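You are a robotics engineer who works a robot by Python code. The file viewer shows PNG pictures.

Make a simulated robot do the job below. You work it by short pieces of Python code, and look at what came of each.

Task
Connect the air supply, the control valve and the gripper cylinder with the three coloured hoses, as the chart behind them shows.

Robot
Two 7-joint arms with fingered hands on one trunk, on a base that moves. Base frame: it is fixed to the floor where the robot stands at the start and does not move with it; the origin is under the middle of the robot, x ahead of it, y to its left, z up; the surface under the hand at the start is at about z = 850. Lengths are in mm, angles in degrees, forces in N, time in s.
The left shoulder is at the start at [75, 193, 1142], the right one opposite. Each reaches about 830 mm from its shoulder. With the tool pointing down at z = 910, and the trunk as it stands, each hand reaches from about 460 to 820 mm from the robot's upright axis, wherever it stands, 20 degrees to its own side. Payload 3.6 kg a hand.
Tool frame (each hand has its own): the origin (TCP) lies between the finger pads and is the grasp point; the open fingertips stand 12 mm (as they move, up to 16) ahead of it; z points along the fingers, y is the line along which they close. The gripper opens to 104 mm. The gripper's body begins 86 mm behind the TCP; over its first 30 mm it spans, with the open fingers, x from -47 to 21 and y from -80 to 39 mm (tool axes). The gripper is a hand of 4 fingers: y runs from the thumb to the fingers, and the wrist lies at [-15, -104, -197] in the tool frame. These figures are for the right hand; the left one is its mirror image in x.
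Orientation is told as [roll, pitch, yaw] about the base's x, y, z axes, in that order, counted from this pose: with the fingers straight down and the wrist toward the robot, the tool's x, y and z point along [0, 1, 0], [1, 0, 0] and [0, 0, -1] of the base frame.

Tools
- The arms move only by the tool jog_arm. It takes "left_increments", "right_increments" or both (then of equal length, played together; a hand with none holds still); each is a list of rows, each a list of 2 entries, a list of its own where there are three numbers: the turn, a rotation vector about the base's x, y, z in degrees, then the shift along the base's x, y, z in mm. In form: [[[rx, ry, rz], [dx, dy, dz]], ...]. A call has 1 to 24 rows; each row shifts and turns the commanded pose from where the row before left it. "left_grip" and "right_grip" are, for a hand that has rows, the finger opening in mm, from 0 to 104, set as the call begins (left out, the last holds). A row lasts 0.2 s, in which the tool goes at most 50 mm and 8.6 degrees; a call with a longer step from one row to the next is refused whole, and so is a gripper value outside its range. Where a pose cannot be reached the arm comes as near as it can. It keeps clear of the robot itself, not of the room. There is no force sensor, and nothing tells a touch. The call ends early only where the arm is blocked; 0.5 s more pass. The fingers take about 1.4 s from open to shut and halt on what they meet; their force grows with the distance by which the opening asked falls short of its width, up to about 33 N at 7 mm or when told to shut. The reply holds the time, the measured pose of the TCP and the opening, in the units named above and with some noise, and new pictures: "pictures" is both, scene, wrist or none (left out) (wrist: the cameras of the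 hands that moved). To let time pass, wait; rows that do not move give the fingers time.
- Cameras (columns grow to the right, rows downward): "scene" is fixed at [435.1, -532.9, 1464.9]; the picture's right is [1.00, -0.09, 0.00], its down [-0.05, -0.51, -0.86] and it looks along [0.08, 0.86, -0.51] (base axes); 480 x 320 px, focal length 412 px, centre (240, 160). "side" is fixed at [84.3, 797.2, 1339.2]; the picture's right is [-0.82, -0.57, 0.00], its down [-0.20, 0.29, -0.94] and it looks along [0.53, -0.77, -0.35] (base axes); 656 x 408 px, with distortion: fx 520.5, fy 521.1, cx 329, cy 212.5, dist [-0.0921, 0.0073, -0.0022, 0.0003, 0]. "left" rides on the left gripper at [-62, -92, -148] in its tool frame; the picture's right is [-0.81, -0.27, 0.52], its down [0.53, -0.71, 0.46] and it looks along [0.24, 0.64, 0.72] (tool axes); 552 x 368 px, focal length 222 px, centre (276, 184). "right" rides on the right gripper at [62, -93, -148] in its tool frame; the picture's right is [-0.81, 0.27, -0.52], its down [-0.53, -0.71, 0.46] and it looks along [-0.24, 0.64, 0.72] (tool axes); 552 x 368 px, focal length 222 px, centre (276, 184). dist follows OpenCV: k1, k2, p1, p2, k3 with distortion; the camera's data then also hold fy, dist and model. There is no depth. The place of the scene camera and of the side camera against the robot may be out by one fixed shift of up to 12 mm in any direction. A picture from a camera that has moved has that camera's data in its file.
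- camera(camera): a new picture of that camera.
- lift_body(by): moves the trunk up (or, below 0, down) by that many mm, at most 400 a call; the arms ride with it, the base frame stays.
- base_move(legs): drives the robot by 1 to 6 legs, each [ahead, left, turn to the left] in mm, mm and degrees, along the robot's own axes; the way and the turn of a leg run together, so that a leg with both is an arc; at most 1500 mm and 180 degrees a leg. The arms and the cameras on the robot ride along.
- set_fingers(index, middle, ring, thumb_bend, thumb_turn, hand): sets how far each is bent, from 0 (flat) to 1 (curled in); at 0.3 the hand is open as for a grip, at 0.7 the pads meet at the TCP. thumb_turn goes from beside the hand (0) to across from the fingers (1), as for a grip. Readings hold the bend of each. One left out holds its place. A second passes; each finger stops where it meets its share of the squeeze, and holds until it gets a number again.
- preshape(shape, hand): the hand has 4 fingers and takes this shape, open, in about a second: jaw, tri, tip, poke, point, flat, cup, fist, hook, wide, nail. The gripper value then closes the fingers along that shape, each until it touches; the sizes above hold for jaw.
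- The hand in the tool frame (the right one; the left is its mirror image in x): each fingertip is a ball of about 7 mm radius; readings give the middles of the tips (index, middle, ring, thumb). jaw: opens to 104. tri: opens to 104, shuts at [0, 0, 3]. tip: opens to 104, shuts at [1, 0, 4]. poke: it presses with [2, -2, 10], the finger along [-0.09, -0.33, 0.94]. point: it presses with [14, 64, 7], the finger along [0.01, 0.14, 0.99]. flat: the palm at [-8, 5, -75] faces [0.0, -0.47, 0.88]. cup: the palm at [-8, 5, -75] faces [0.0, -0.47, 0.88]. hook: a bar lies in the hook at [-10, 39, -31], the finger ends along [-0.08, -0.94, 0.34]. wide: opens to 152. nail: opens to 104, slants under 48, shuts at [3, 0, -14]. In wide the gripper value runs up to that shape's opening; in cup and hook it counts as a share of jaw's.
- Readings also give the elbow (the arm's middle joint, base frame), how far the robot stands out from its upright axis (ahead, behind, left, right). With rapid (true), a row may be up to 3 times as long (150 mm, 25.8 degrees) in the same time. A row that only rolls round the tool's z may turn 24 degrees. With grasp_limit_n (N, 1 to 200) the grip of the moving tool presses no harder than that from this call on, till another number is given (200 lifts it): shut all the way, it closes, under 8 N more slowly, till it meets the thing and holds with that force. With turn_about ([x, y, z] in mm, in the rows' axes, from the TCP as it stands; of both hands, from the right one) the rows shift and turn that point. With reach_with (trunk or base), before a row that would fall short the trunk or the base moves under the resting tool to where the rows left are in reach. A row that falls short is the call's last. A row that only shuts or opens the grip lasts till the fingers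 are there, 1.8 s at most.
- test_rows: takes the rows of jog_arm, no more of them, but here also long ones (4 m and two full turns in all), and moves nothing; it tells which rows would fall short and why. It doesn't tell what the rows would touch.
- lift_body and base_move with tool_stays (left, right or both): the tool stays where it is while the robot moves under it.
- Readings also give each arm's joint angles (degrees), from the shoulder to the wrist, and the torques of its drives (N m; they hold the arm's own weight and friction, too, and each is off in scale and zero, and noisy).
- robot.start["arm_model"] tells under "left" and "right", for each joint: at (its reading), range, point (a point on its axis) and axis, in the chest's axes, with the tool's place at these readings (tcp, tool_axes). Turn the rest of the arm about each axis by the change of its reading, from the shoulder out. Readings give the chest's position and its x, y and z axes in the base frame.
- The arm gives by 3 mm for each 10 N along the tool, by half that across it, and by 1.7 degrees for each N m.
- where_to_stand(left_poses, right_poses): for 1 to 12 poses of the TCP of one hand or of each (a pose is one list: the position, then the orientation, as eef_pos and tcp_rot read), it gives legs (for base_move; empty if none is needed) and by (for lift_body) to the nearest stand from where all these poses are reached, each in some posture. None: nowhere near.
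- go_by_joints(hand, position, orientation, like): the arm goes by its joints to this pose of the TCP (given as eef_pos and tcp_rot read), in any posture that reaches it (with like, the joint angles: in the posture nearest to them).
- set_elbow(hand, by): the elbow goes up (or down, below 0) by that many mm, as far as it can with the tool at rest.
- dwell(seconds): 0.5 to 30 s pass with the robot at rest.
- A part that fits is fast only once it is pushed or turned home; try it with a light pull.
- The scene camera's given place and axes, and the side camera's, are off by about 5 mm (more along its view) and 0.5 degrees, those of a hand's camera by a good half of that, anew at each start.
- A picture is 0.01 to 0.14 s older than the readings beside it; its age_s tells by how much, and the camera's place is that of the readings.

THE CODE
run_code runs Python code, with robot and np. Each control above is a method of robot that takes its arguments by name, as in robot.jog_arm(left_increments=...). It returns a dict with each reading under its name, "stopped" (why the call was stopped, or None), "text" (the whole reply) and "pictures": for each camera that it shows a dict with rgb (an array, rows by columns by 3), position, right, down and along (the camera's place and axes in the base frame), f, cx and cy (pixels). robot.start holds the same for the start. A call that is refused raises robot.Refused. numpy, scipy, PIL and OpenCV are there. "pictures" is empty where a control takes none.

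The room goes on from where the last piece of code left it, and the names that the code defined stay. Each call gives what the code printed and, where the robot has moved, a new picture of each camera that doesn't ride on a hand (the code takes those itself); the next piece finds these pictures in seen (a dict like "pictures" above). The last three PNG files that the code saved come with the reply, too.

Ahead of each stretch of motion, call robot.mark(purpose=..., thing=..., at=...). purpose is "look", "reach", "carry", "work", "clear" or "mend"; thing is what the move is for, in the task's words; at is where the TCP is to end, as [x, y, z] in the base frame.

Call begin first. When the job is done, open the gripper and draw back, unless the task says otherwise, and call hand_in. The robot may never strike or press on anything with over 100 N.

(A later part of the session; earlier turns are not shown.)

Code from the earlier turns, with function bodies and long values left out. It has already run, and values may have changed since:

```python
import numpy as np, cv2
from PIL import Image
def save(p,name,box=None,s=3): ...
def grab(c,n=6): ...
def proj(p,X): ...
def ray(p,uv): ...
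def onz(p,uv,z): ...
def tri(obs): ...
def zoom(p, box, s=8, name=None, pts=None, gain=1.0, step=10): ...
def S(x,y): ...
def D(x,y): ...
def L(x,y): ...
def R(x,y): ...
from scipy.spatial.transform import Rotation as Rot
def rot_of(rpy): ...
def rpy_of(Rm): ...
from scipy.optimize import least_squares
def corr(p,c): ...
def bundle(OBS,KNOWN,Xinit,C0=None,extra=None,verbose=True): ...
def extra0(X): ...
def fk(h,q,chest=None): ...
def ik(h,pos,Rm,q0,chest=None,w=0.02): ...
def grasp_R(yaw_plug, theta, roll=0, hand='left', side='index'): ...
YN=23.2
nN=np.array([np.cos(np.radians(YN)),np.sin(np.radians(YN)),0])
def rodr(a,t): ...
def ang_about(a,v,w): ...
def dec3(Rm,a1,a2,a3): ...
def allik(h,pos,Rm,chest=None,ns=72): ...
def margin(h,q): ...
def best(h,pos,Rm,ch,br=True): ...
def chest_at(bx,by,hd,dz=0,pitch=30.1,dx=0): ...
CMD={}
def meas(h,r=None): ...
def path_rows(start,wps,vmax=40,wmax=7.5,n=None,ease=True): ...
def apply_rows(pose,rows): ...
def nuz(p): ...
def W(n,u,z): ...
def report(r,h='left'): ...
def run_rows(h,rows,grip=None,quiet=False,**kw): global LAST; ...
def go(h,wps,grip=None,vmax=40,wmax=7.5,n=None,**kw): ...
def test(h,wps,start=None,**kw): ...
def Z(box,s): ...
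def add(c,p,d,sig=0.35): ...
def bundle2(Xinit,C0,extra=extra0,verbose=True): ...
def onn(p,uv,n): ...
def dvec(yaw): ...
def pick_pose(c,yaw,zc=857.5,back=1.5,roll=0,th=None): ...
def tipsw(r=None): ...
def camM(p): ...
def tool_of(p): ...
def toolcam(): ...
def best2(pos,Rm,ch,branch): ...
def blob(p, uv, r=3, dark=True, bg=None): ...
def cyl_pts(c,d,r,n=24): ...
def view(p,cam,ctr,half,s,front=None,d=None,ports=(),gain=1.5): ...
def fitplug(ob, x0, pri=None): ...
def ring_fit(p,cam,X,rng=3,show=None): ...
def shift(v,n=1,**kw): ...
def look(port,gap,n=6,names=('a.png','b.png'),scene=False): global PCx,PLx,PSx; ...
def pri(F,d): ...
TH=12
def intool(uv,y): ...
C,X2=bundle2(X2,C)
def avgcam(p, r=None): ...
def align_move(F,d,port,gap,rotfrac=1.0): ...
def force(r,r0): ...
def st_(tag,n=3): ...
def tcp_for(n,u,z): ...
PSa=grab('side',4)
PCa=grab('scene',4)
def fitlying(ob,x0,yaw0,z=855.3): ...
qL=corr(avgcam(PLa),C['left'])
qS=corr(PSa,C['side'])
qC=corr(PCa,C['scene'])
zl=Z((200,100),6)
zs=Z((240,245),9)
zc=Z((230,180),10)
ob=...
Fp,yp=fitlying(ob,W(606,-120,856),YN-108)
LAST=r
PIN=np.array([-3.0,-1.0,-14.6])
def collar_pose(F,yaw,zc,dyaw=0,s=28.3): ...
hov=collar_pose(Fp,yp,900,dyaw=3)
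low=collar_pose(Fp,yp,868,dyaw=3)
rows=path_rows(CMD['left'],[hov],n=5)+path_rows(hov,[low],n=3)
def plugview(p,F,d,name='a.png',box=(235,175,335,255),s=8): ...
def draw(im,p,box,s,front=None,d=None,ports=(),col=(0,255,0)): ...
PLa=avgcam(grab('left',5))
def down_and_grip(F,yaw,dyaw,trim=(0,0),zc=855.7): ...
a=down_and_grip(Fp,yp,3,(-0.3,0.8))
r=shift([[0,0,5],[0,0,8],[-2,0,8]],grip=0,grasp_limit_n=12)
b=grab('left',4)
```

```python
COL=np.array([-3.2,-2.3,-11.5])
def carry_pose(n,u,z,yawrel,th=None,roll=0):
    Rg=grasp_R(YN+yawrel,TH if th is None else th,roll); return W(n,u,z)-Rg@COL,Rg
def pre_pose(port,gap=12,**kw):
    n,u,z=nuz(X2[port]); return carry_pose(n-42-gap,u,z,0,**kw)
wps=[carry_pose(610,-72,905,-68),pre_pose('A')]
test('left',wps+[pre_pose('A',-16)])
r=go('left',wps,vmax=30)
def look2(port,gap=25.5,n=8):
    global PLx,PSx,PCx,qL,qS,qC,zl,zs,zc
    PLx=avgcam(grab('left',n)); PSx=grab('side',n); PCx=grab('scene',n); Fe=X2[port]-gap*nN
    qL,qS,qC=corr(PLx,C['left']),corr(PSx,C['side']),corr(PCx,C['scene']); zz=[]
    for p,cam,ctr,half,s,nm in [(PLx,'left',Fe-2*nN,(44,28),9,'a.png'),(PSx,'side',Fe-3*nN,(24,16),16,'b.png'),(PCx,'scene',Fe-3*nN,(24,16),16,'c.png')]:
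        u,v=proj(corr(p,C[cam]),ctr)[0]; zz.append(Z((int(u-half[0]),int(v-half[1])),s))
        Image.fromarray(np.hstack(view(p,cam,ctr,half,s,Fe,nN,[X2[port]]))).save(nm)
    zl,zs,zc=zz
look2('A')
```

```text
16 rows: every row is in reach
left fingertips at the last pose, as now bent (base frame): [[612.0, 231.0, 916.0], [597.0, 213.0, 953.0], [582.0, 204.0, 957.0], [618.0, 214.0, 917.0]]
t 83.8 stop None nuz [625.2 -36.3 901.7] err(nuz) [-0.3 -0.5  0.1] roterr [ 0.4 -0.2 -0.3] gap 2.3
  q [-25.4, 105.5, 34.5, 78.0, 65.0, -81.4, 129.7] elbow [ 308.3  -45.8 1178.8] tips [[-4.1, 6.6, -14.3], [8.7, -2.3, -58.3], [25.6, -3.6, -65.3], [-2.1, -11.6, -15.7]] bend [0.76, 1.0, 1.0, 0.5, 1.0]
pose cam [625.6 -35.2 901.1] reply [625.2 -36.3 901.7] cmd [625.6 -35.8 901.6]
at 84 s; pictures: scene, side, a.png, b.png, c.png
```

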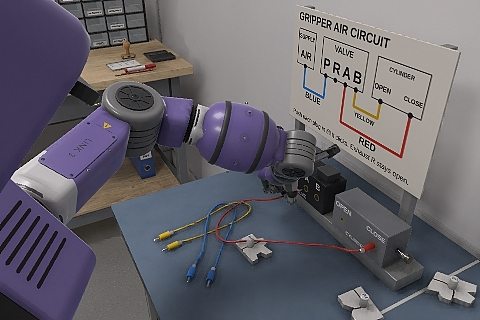

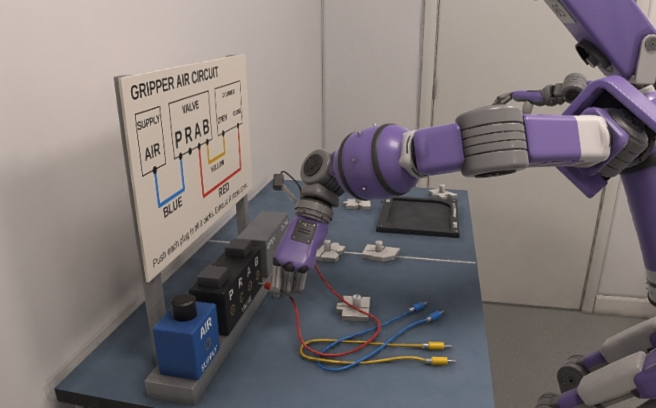

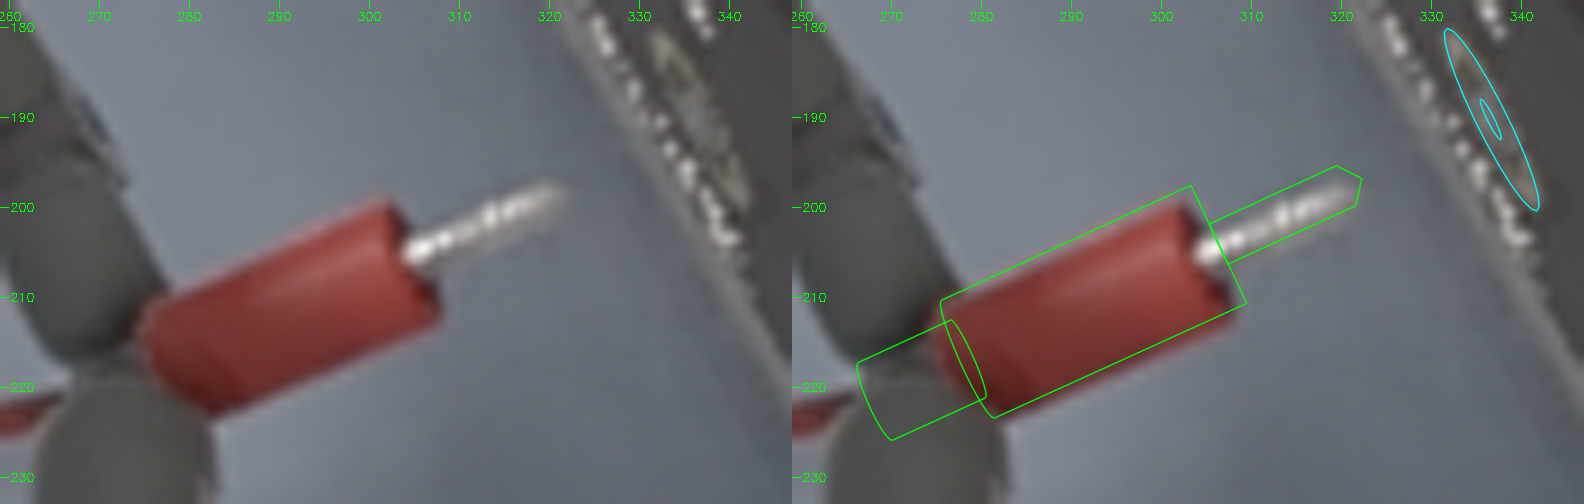

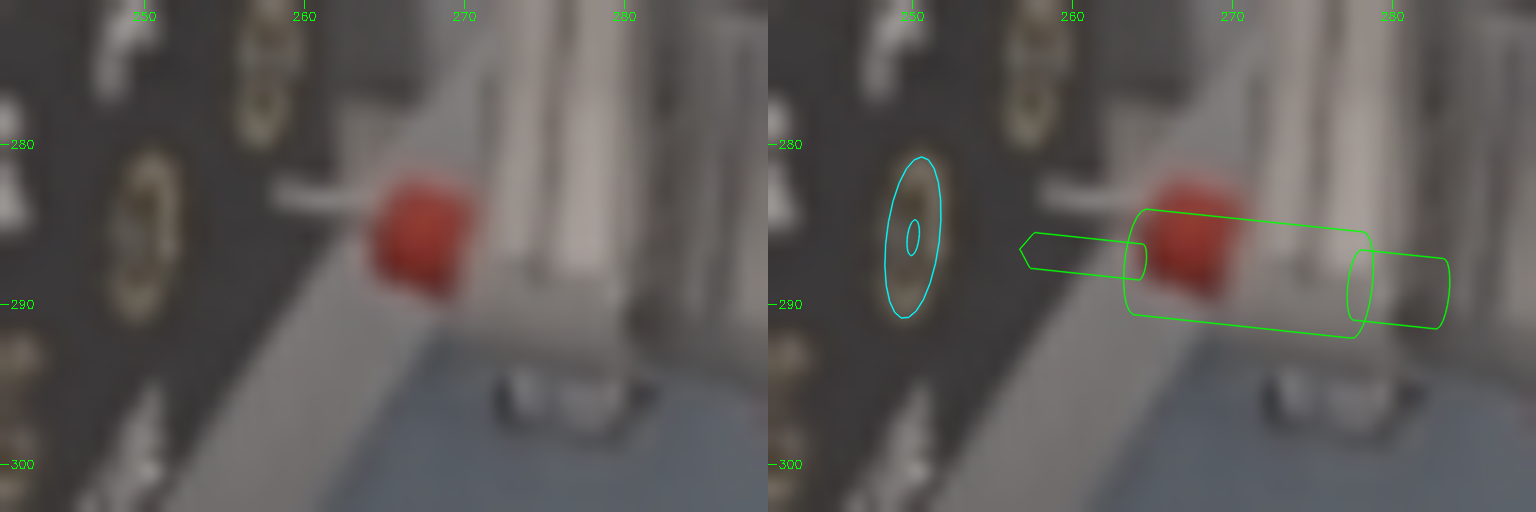

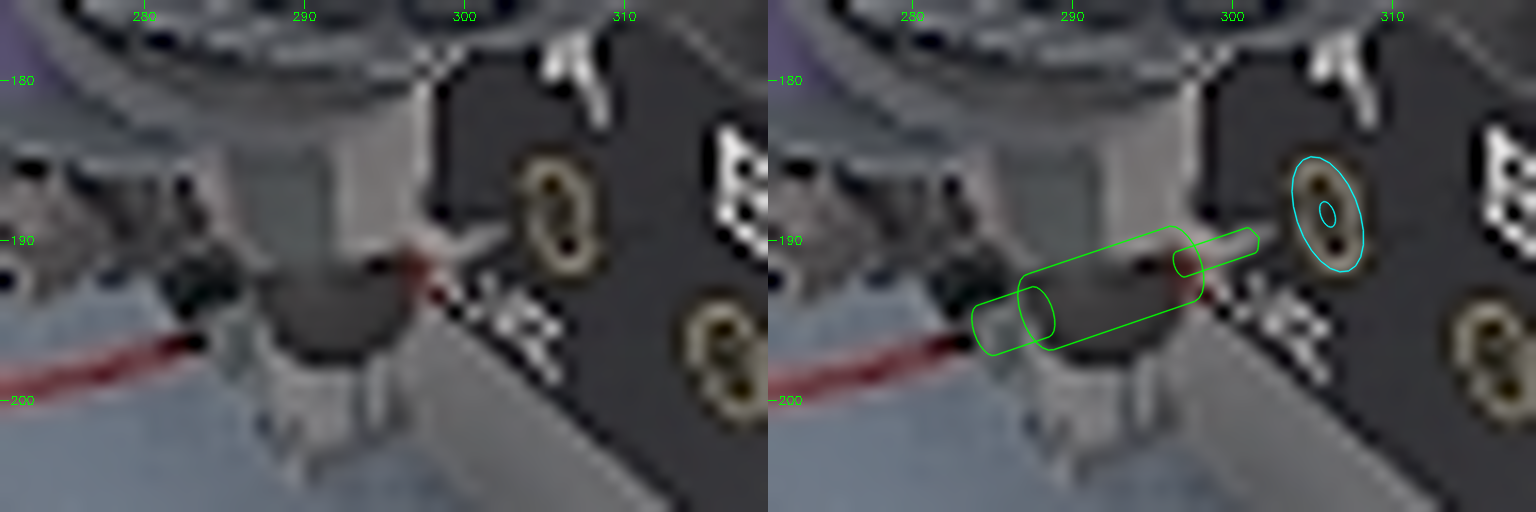

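```python
def offs(port):
    oL=ring_fit(PLx,'left',X2[port])[1]; oS=ring_fit(PSx,'side',X2[port],rng=1.5)[1]; oC=ring_fit(PCx,'scene',X2[port],rng=1.5)[1]
    print('ring offsets',oL.round(1),oS.round(1),oC.round(1)); return oL,oS,oC
oL,oS,oC=offs('A'); print(ring_fit(PLx,'left',X2['R'])[1],ring_fit(PLx,'left',X2['B'])[1])
def show(F,d,port,o=None):
    for p,cam,ctr,half,s,nm in [(PLx,'left',F-2*nN,(44,28),9,'a.png'),(PSx,'side',F-3*nN,(24,16),16,'b.png'),(PCx,'scene',F-3*nN,(24,16),16,'c.png')]:
        Image.fromarray(view(p,cam,ctr,half,s,F,d,[X2[port]])[1]).save(nm)
def intool_report(F,d):
    t,Rm=tool_of(PLx); print('tip',nuz(F+13.5*d),'collar in tool',(Rm.T@(F-28.5*d-t)).round(1),'dir in tool',(Rm.T@d).round(3))
def colpri(F,d):
    t,Rm=tool_of(PLx); c=Rm.T@(F-28.5*d-t); return [(c[1]+2.3)/1.0,(c[2]+11.5)/1.5]
ob=[(qL,0,zl(414,262)-oL,(.7,.3)),(qL,13.5,zl(568,190)-oL,(.6,.3)),(qL,-12,zl(294,309)-oL,(1,.3)),(qL,-24,zl(176,360)-oL,(.7,.4)),
    (qS,13.5,zs(270,194)-oS,(.6,.4)),(qS,-5,zs(420,238)-oS,(1.5,.3)),(qC,13.5,zc(505,230)-oC,(.6,.5)),(qC,7,zc(468,246)-oC,(1.5,.4))]
F,d=fitplug(ob,X2['A']-25*nN,colpri); intool_report(F,d); show(F,d,'A')
```

```text
ring offsets [0.3 0.1] [0.2 0. ] [0.  0.2]
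[0.5 0.4] [0.2 0.2]
front [653.8 -40.8 916.5] yaw,pitch [-6.3  7.2] sd [0.3 0.2 0.3 1.  1.5] res [ 1.1 -2.2  0.2  1.  -0.   0.5 -0.8  0.8  0.6 -0.2  0.6  0.1 -0.3  0.1
 -0.2 -0.1 -0.3  0.4  0.5  0.2]
tip [667.1 -42.2 918.2] collar in tool [ -2.7  -1.8 -11.2] dir in tool [-0.991 -0.103  0.084]
at 84 s; pictures: a.png, b.png, c.png
```

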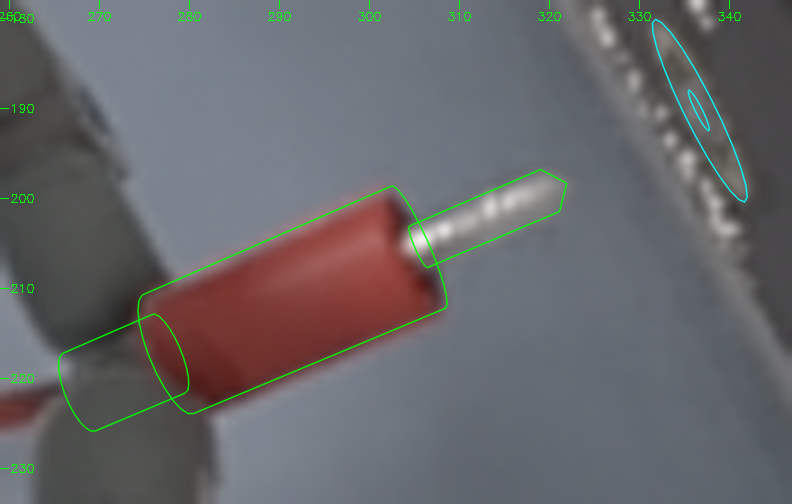

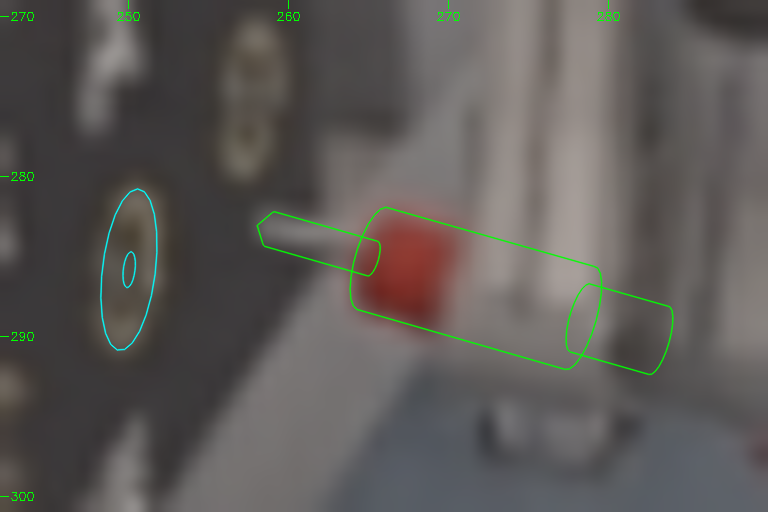

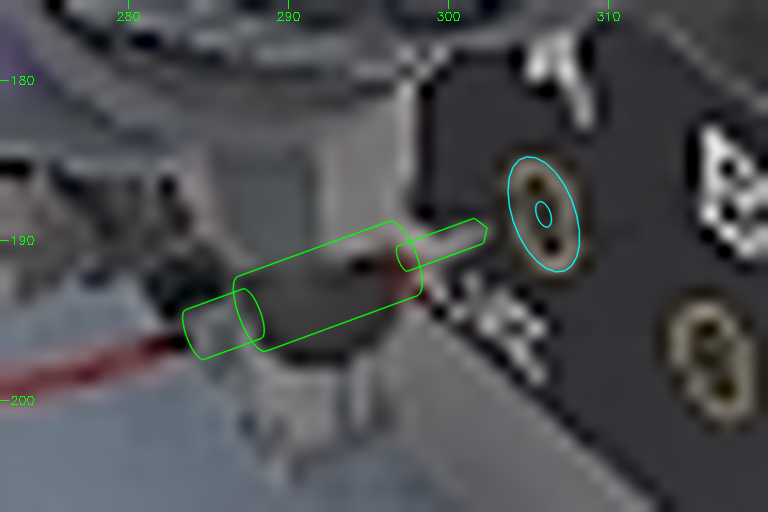

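```python
def align_move(F,d,port,gap,rotfrac=1.0):
    rv=np.cross(d,nN); rv=rv/np.linalg.norm(rv)*np.arcsin(np.linalg.norm(rv))*rotfrac
    dR=Rot.from_rotvec(rv).as_matrix(); tip=F+13.5*d; p,Rm=CMD['left']
    return (port-gap*nN)+dR@(p-tip),dR@Rm
tg=align_move(F,d,X2['A'],4.5)
robot.mark(purpose="work",thing="red hose plug into A",at=(tg[0]+18*nN).round().tolist())
test('left',[tg,(tg[0]+25*nN,tg[1])])
r=go('left',[tg],n=3); R_FREE=r
look2('A',18)
```

```text
4 rows: every row is in reach
left fingertips at the last pose, as now bent (base frame): [[617.0, 232.0, 916.0], [608.0, 216.0, 959.0], [592.0, 206.0, 964.0], [624.0, 216.0, 917.0]]
t 84.8 stop None nuz [630.2 -37.3 901. ] err(nuz) [-1.9 -0.9 -1.3] roterr [ 0.1 -0.1 -0.1] gap 2.3
  q [-34.3, 115.3, 36.5, 62.5, 78.6, -83.8, 123.9] elbow [ 341.2  -88.1 1187.2] tips [[-4.1, 6.6, -14.3], [8.7, -2.3, -58.3], [25.6, -3.6, -65.3], [-2.1, -11.6, -15.7]] bend [0.76, 1.0, 1.0, 0.5, 1.0]
pose cam [633.  -36.2 901.9] reply [630.2 -37.3 901. ] cmd [632.1 -36.4 902.3]
at 85 s; pictures: scene, side, a.png, b.png, c.png
```

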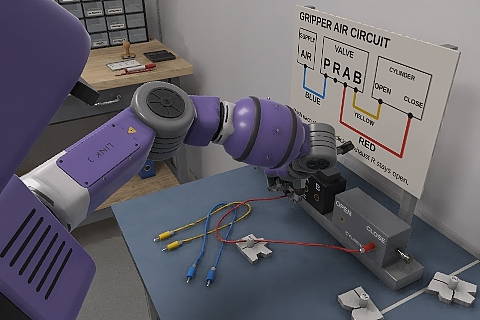

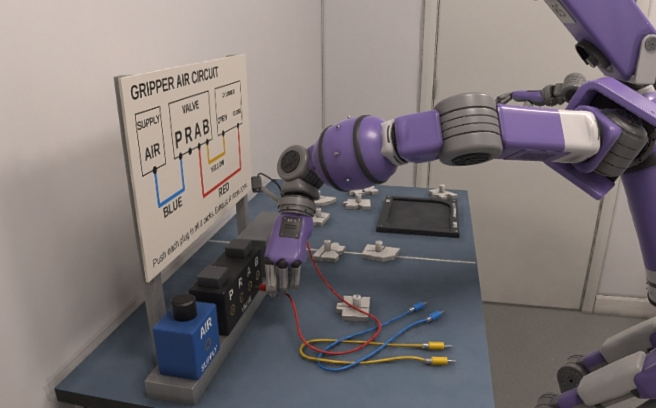

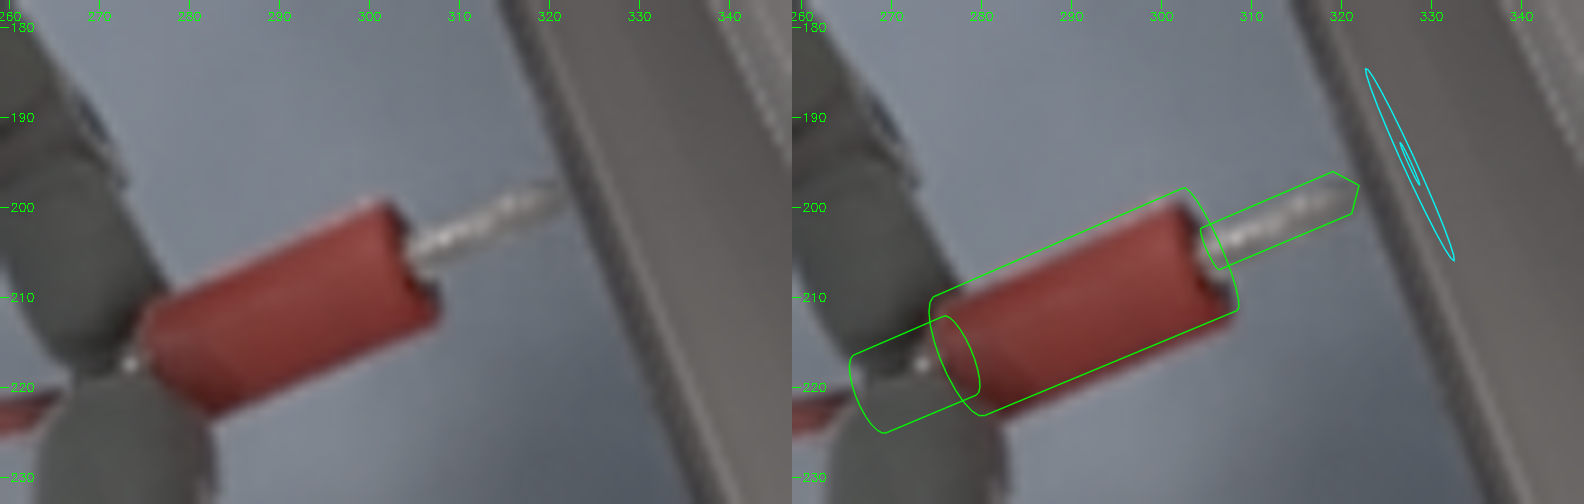

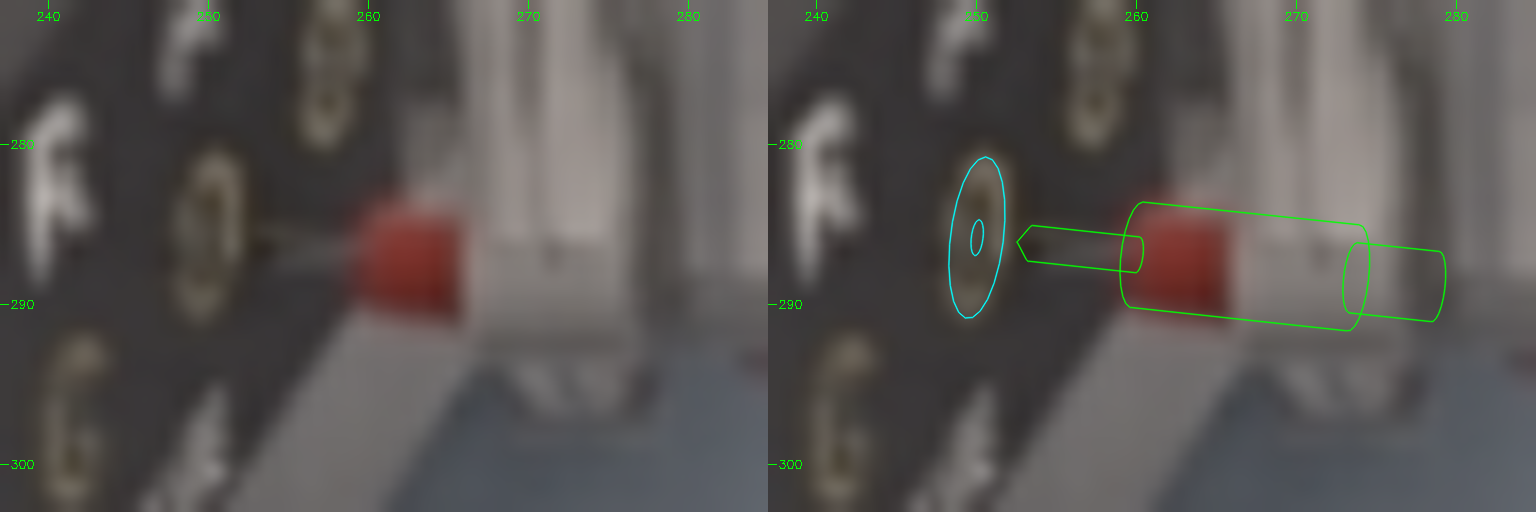

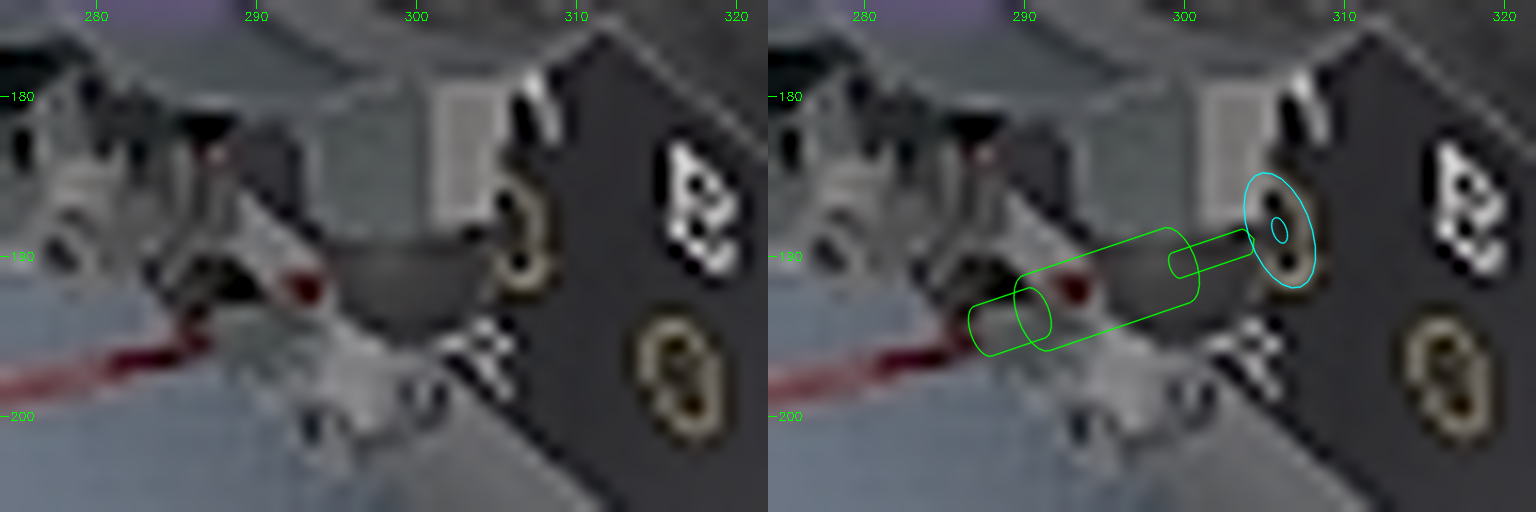

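```python
BOX=(245,175,335,250)
def insert(trim,first=11.0):
    global R_FREE
    ims=[]
    r=shift([[1.0,trim[0],trim[1]],[3,0,0],[3.5,0,0],[first-7.5,0,0]],quiet=True); p=st_('in'); ims.append(zoom(p,BOX,6,gain=1.6)); f=force(r,R_FREE)
    return f,ims
f,ims=insert((0.1,0.8))
if f[0]<7:
    r=shift([[3,0,0],[3,0,0],[2.5,0,0],[2,0,0],[2,0,0]],quiet=True); p=st_('home'); ims.append(zoom(p,BOX,6,gain=1.6))
Image.fromarray(np.hstack(ims)).save('a.png')
PSx=grab('side',6); Image.fromarray(np.hstack(view(PSx,'side',X2['A']-8*nN,(24,16),16,X2['A'],nN,[X2['A']]))).save('b.png')
```

```text
in F [ 4.3 -0.3 -0.8] reply [640.8 -35.2 903.5] cam [642. -37. 902.] cmd [643.1 -36.3 903.1] [-4.1, 6.6, -14.3] [-1.7, -11.1, -15.5] 2.5
home F [19.2  1.7 -2.8] reply [648.7 -33.9 901.5] cam [650.6 -34.7 902.5] cmd [655.6 -36.3 903.1] [-4.4, 5.9, -12.8] [0.0, -10.7, -14.9] 0.5
at 88 s; pictures: scene, side, a.png, b.png
```

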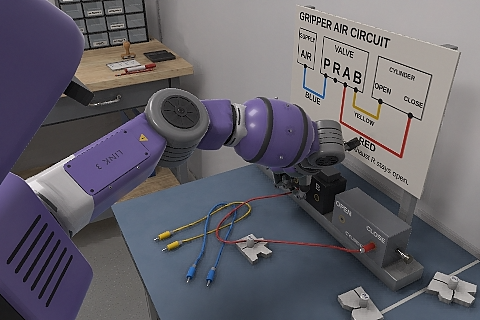

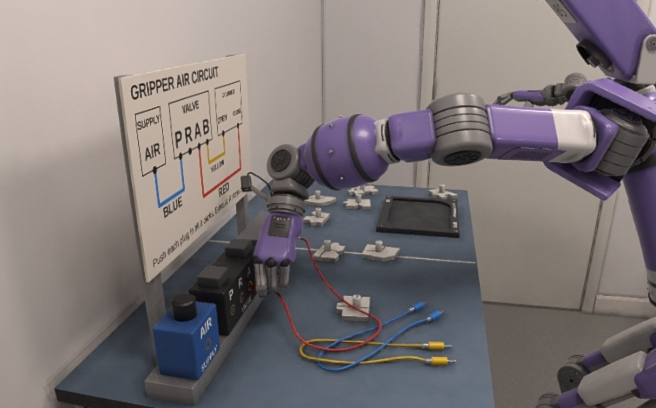

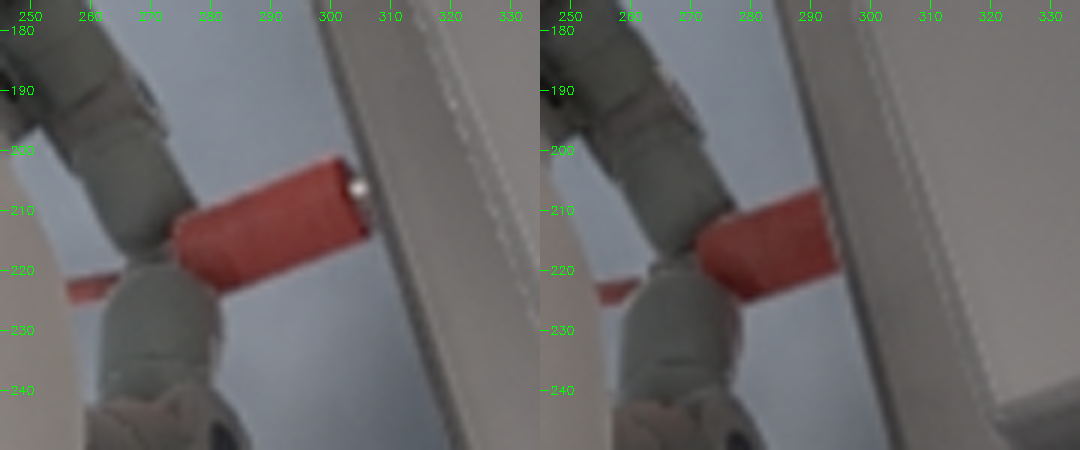

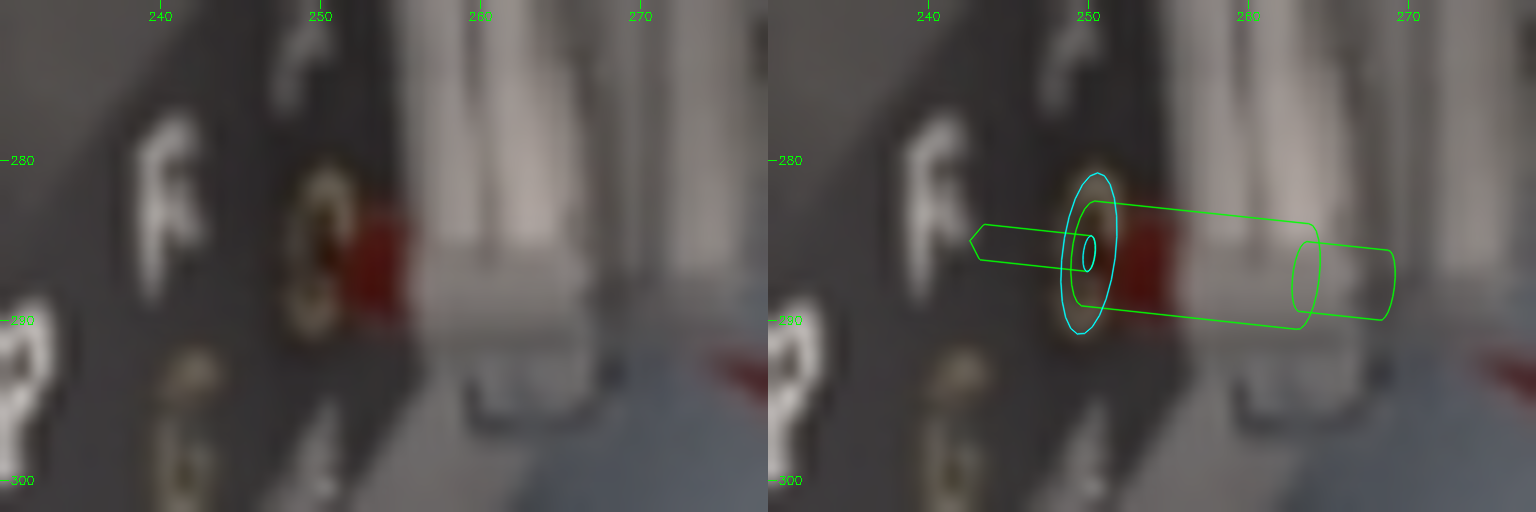

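```python
look2('A',3)
print(LAST['left_tcp_rot'],rpy_of(CMD['left'][1]).round(1))
```

```text
pose cam [650.6 -34.6 902.6] reply [648.7 -33.9 901.5] cmd [655.6 -36.3 903.1]
[-4.8, -0.6, 119.6] [ -4.8  -0.4 119.4]
at 88 s; pictures: a.png, b.png, c.png
```

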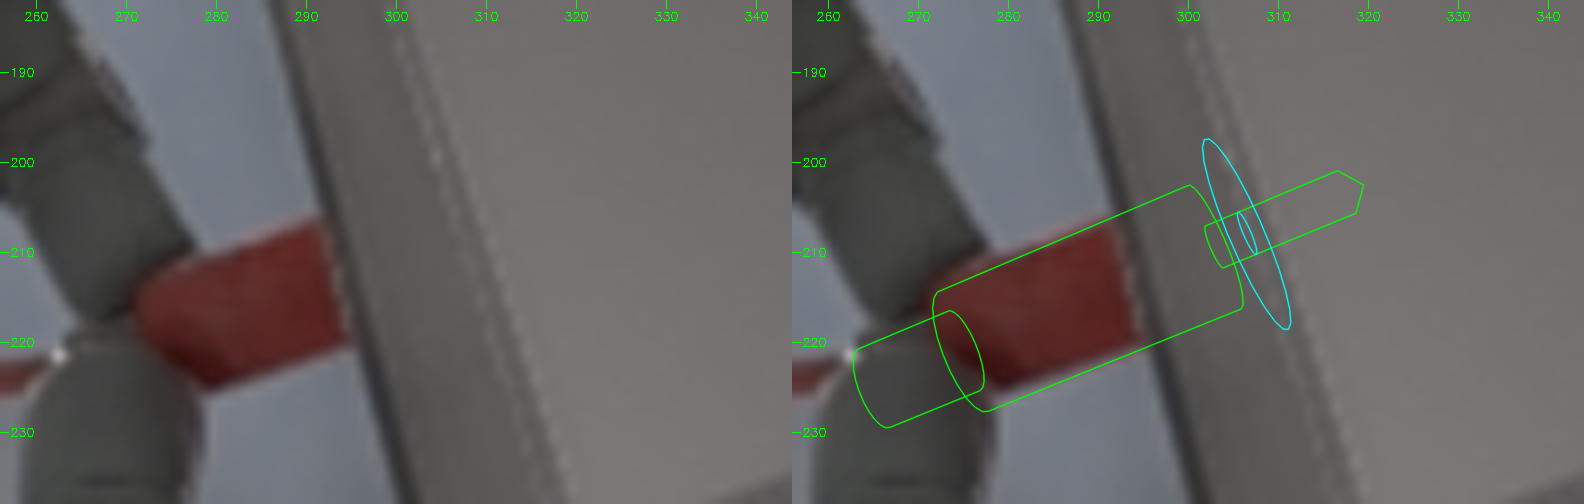

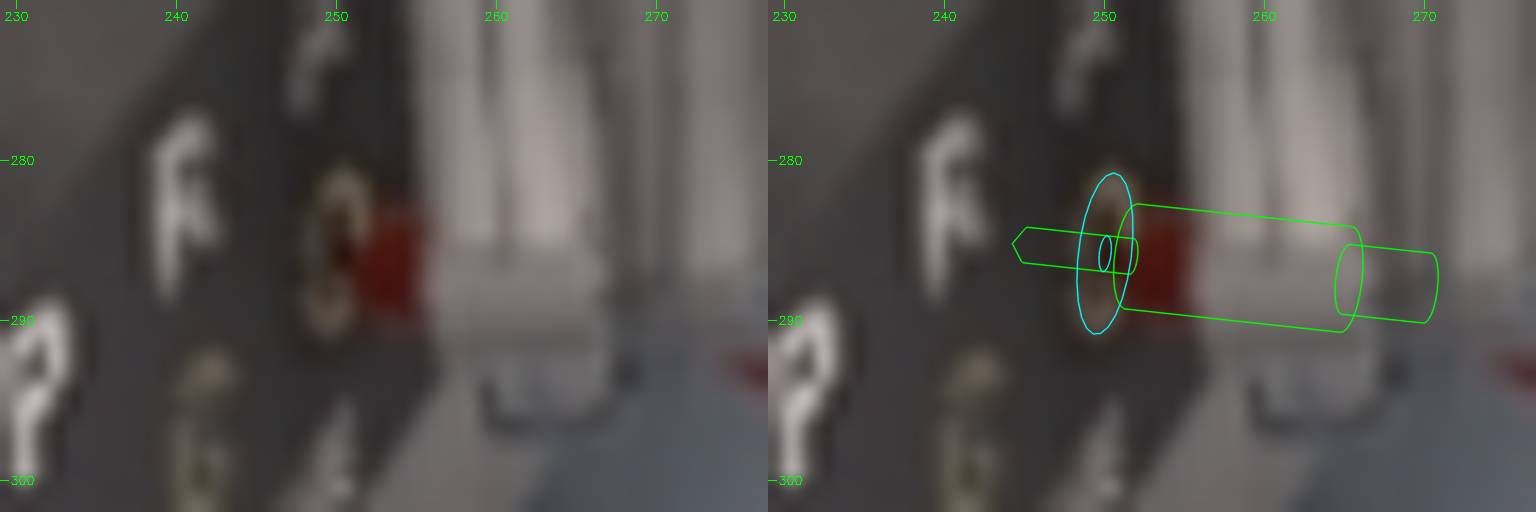

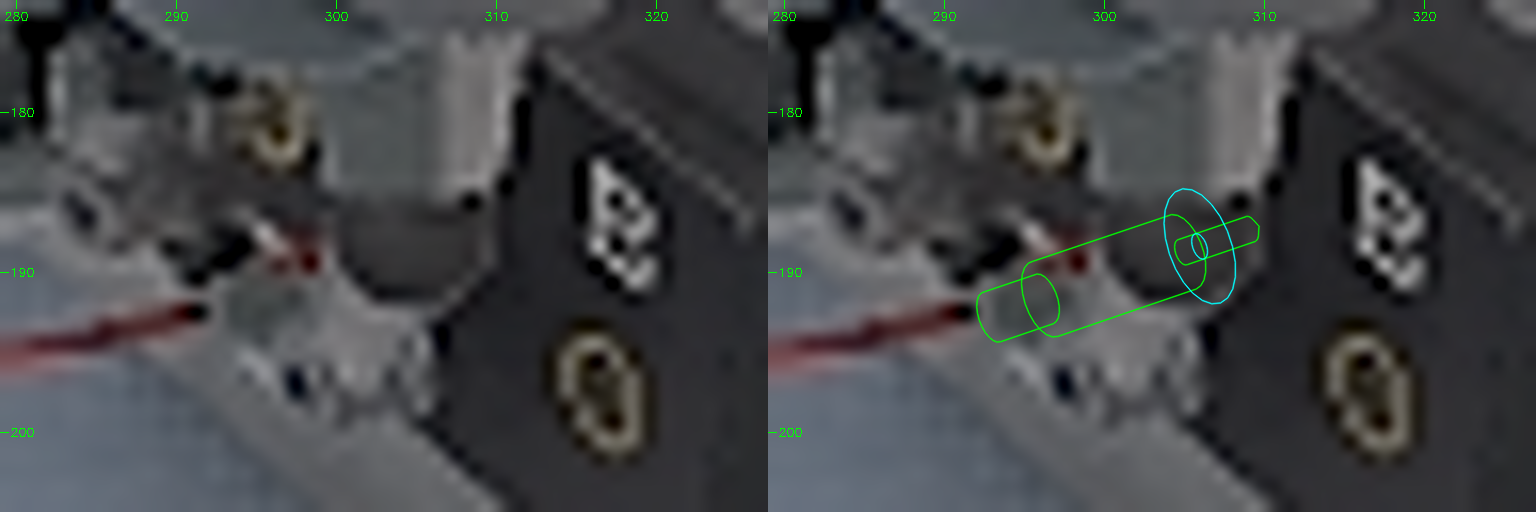

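```python
import inspect
print(BOX)
p=st_('now')
look2('A',3.5)
print(nuz(X2['A']))
```

```text
(245, 175, 335, 250)
now F [19.2  1.7 -2.8] reply [648.7 -33.9 901.5] cam [650.6 -34.6 902.6] cmd [655.6 -36.3 903.1] [-4.4, 5.9, -12.8] [0.0, -10.7, -14.9] 0.5
pose cam [650.6 -34.6 902.6] reply [648.7 -33.9 901.5] cmd [655.6 -36.3 903.1]
[680.3 -38.1 913.5]
at 88 s; pictures: a.png, b.png, c.png
```

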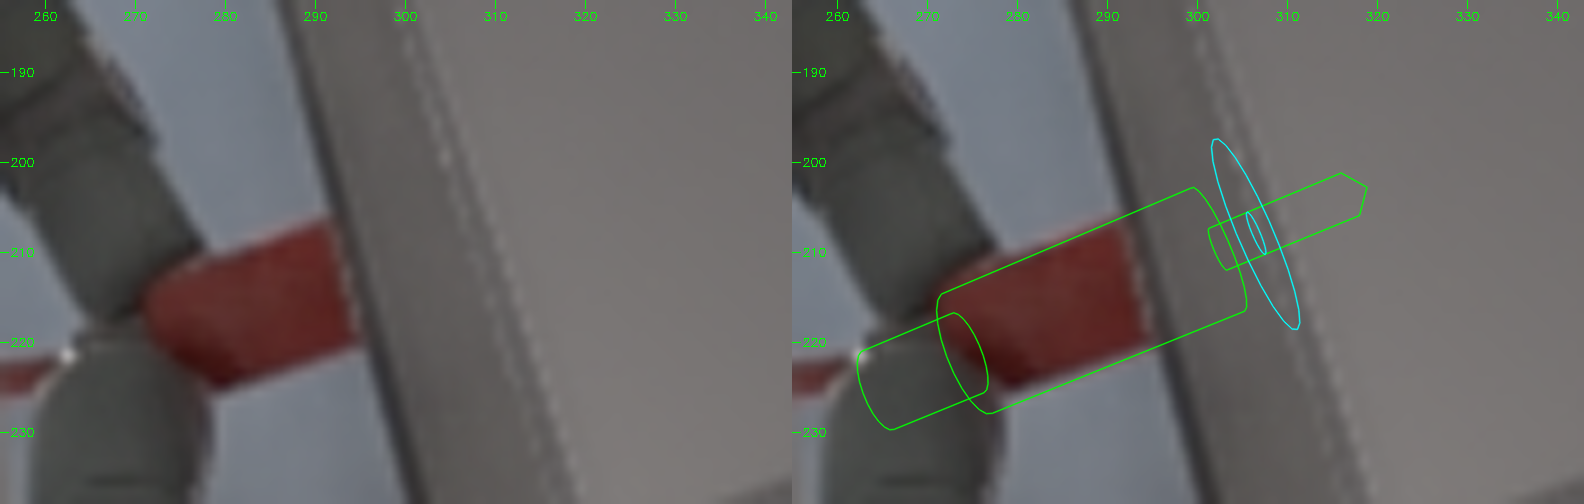

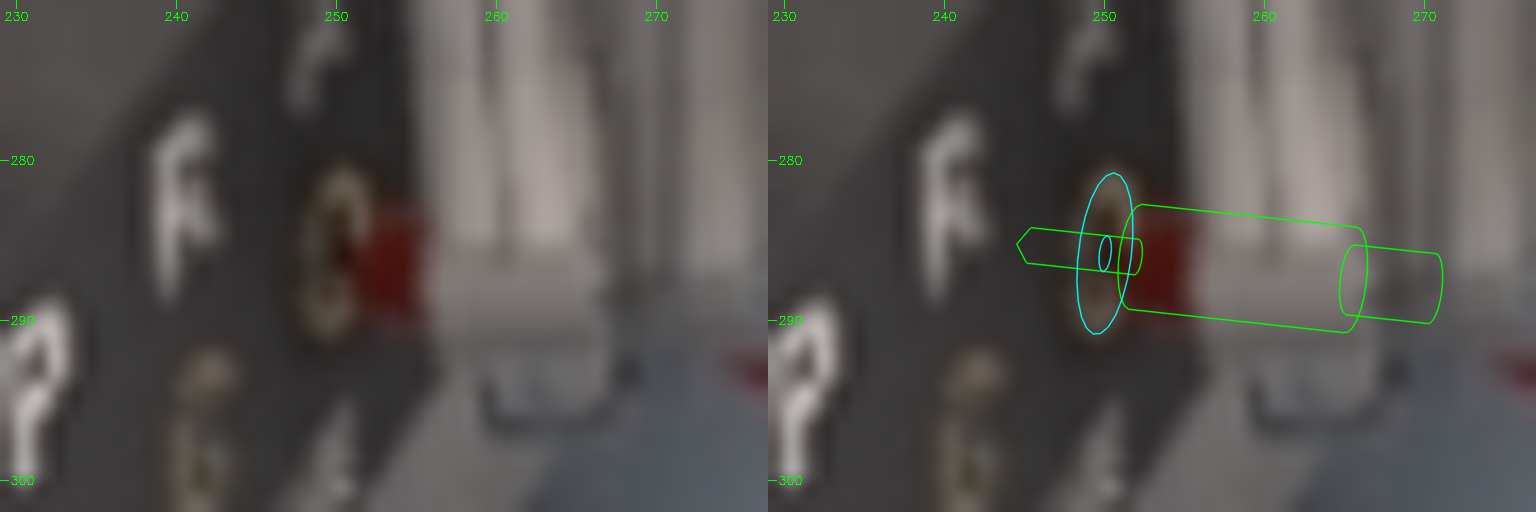

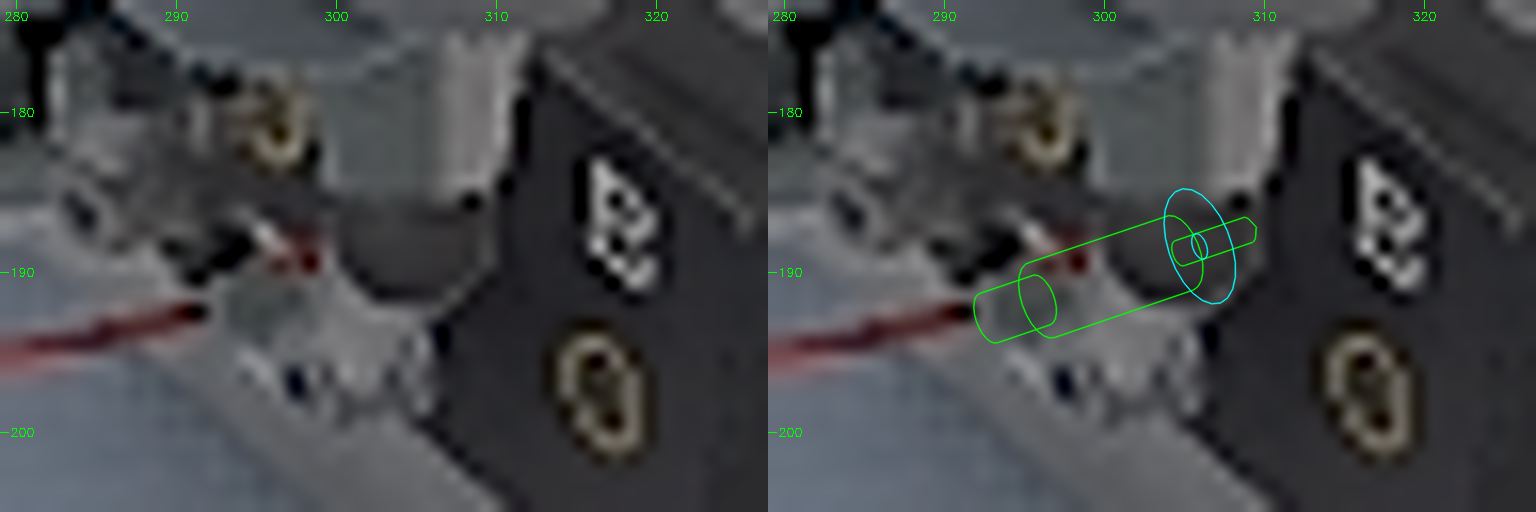

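```python
robot.mark(purpose='work',thing='red hose plug into port A',at=W(653,-36,903).tolist())
r=shift([[0,-1.8,0]],quiet=True); p=st_('u-1.8')
look2('A',3.5)
```

```text
u-1.8 F [16.5 -0.8 -2. ] reply [649.2 -33.9 902.4] cam [650.8 -35.6 902.3] cmd [655.6 -38.1 903.1] [-4.4, 5.9, -12.8] [0.8, -10.1, -16.3] 0.5
pose cam [650.8 -35.6 902.4] reply [649.2 -33.9 902.4] cmd [655.6 -38.1 903.1]
at 89 s; pictures: scene, side, a.png, b.png, c.png
```

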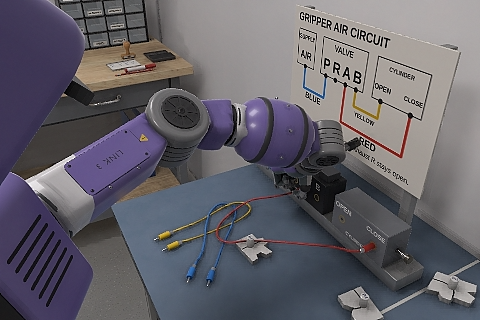

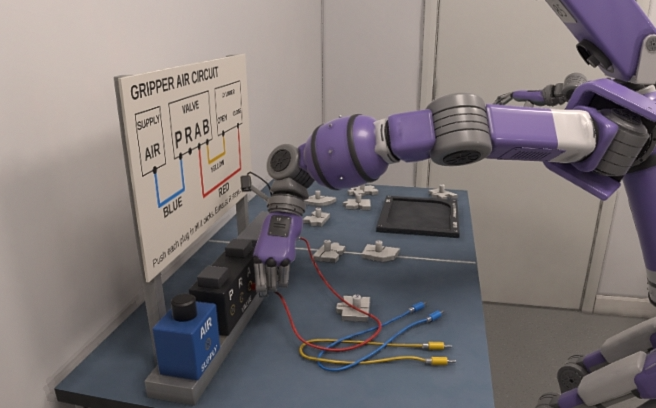

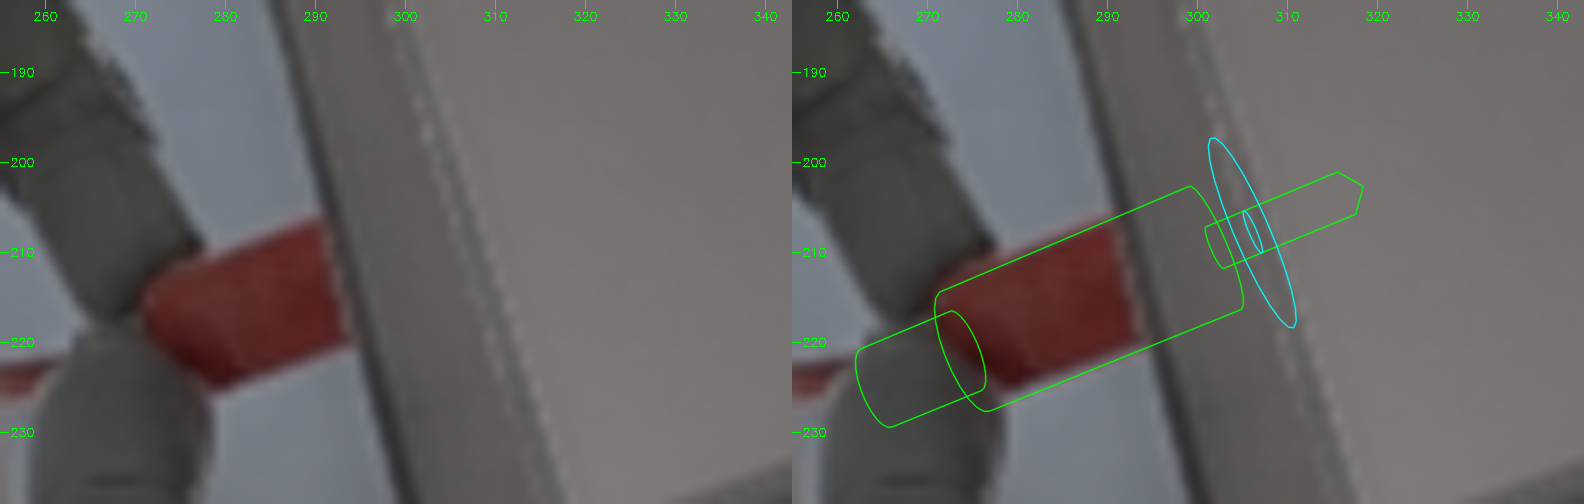

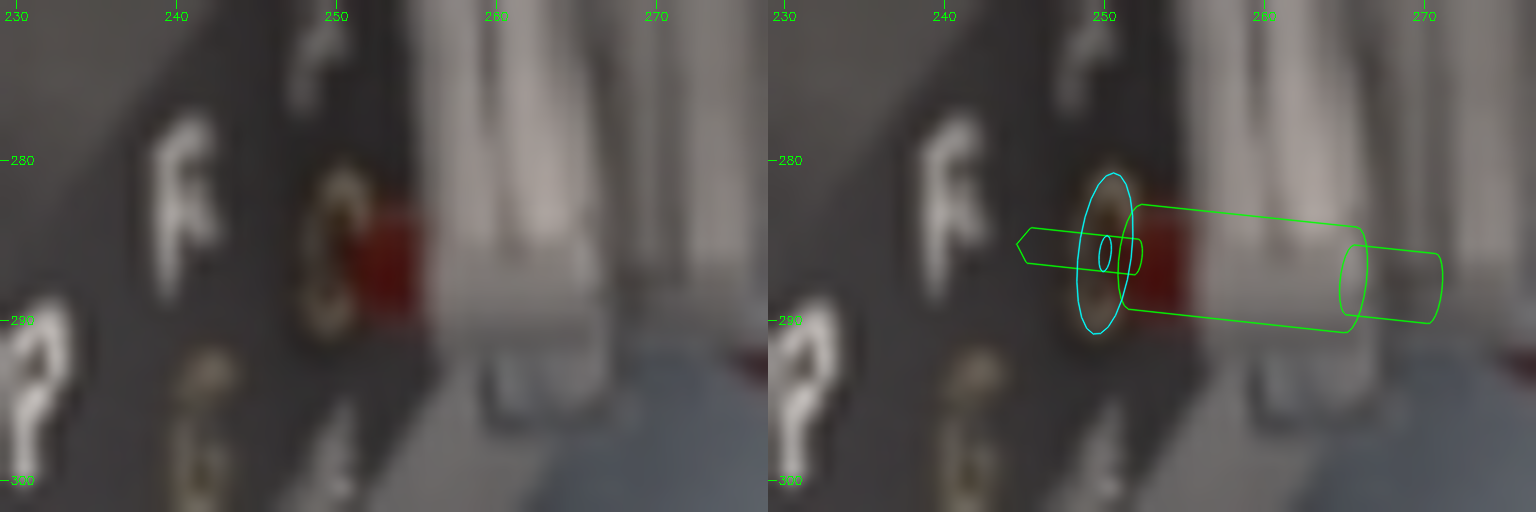

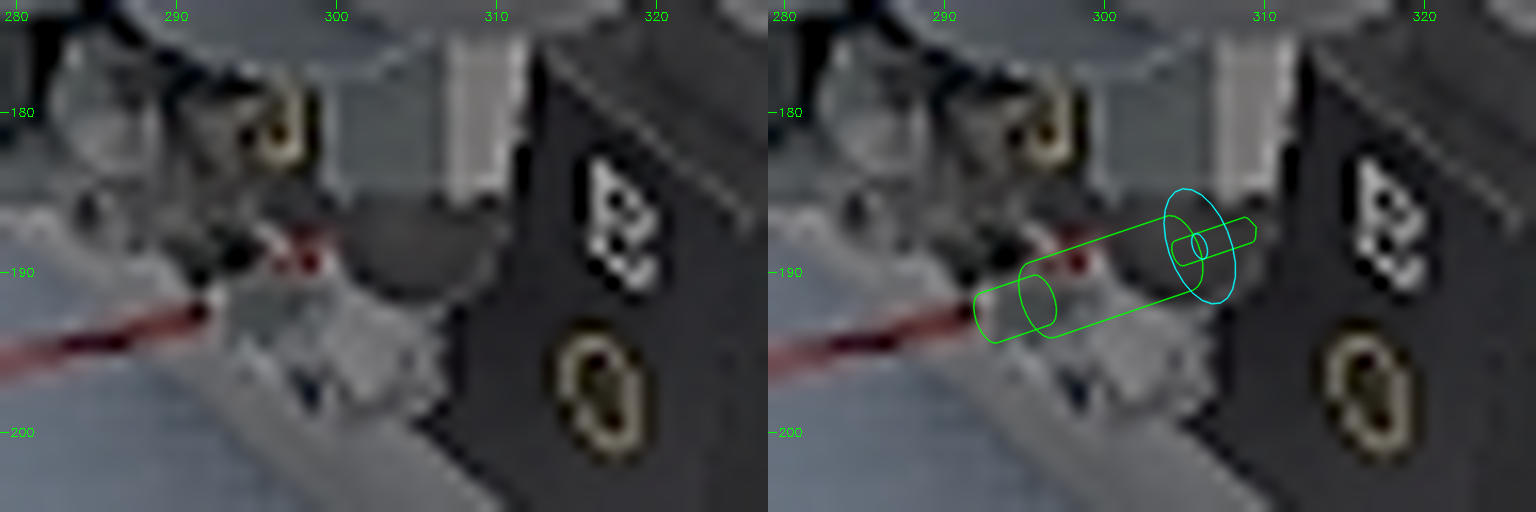

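```python
r=shift([[1.0,-1.5,0]],quiet=True); p=st_('u-1.5')
look2('A',3.5)
```

```text
u-1.5 F [12.4 -1.9 -2.3] reply [651.8 -36.2 901.3] cam [654.  -36.4 902.1] cmd [656.6 -39.6 903.1] [-4.4, 5.9, -12.8] [0.6, -9.4, -15.3] 0.5
pose cam [654.  -36.4 902.1] reply [651.8 -36.2 901.3] cmd [656.6 -39.6 903.1]
at 89 s; pictures: scene, side, a.png, b.png, c.png
```

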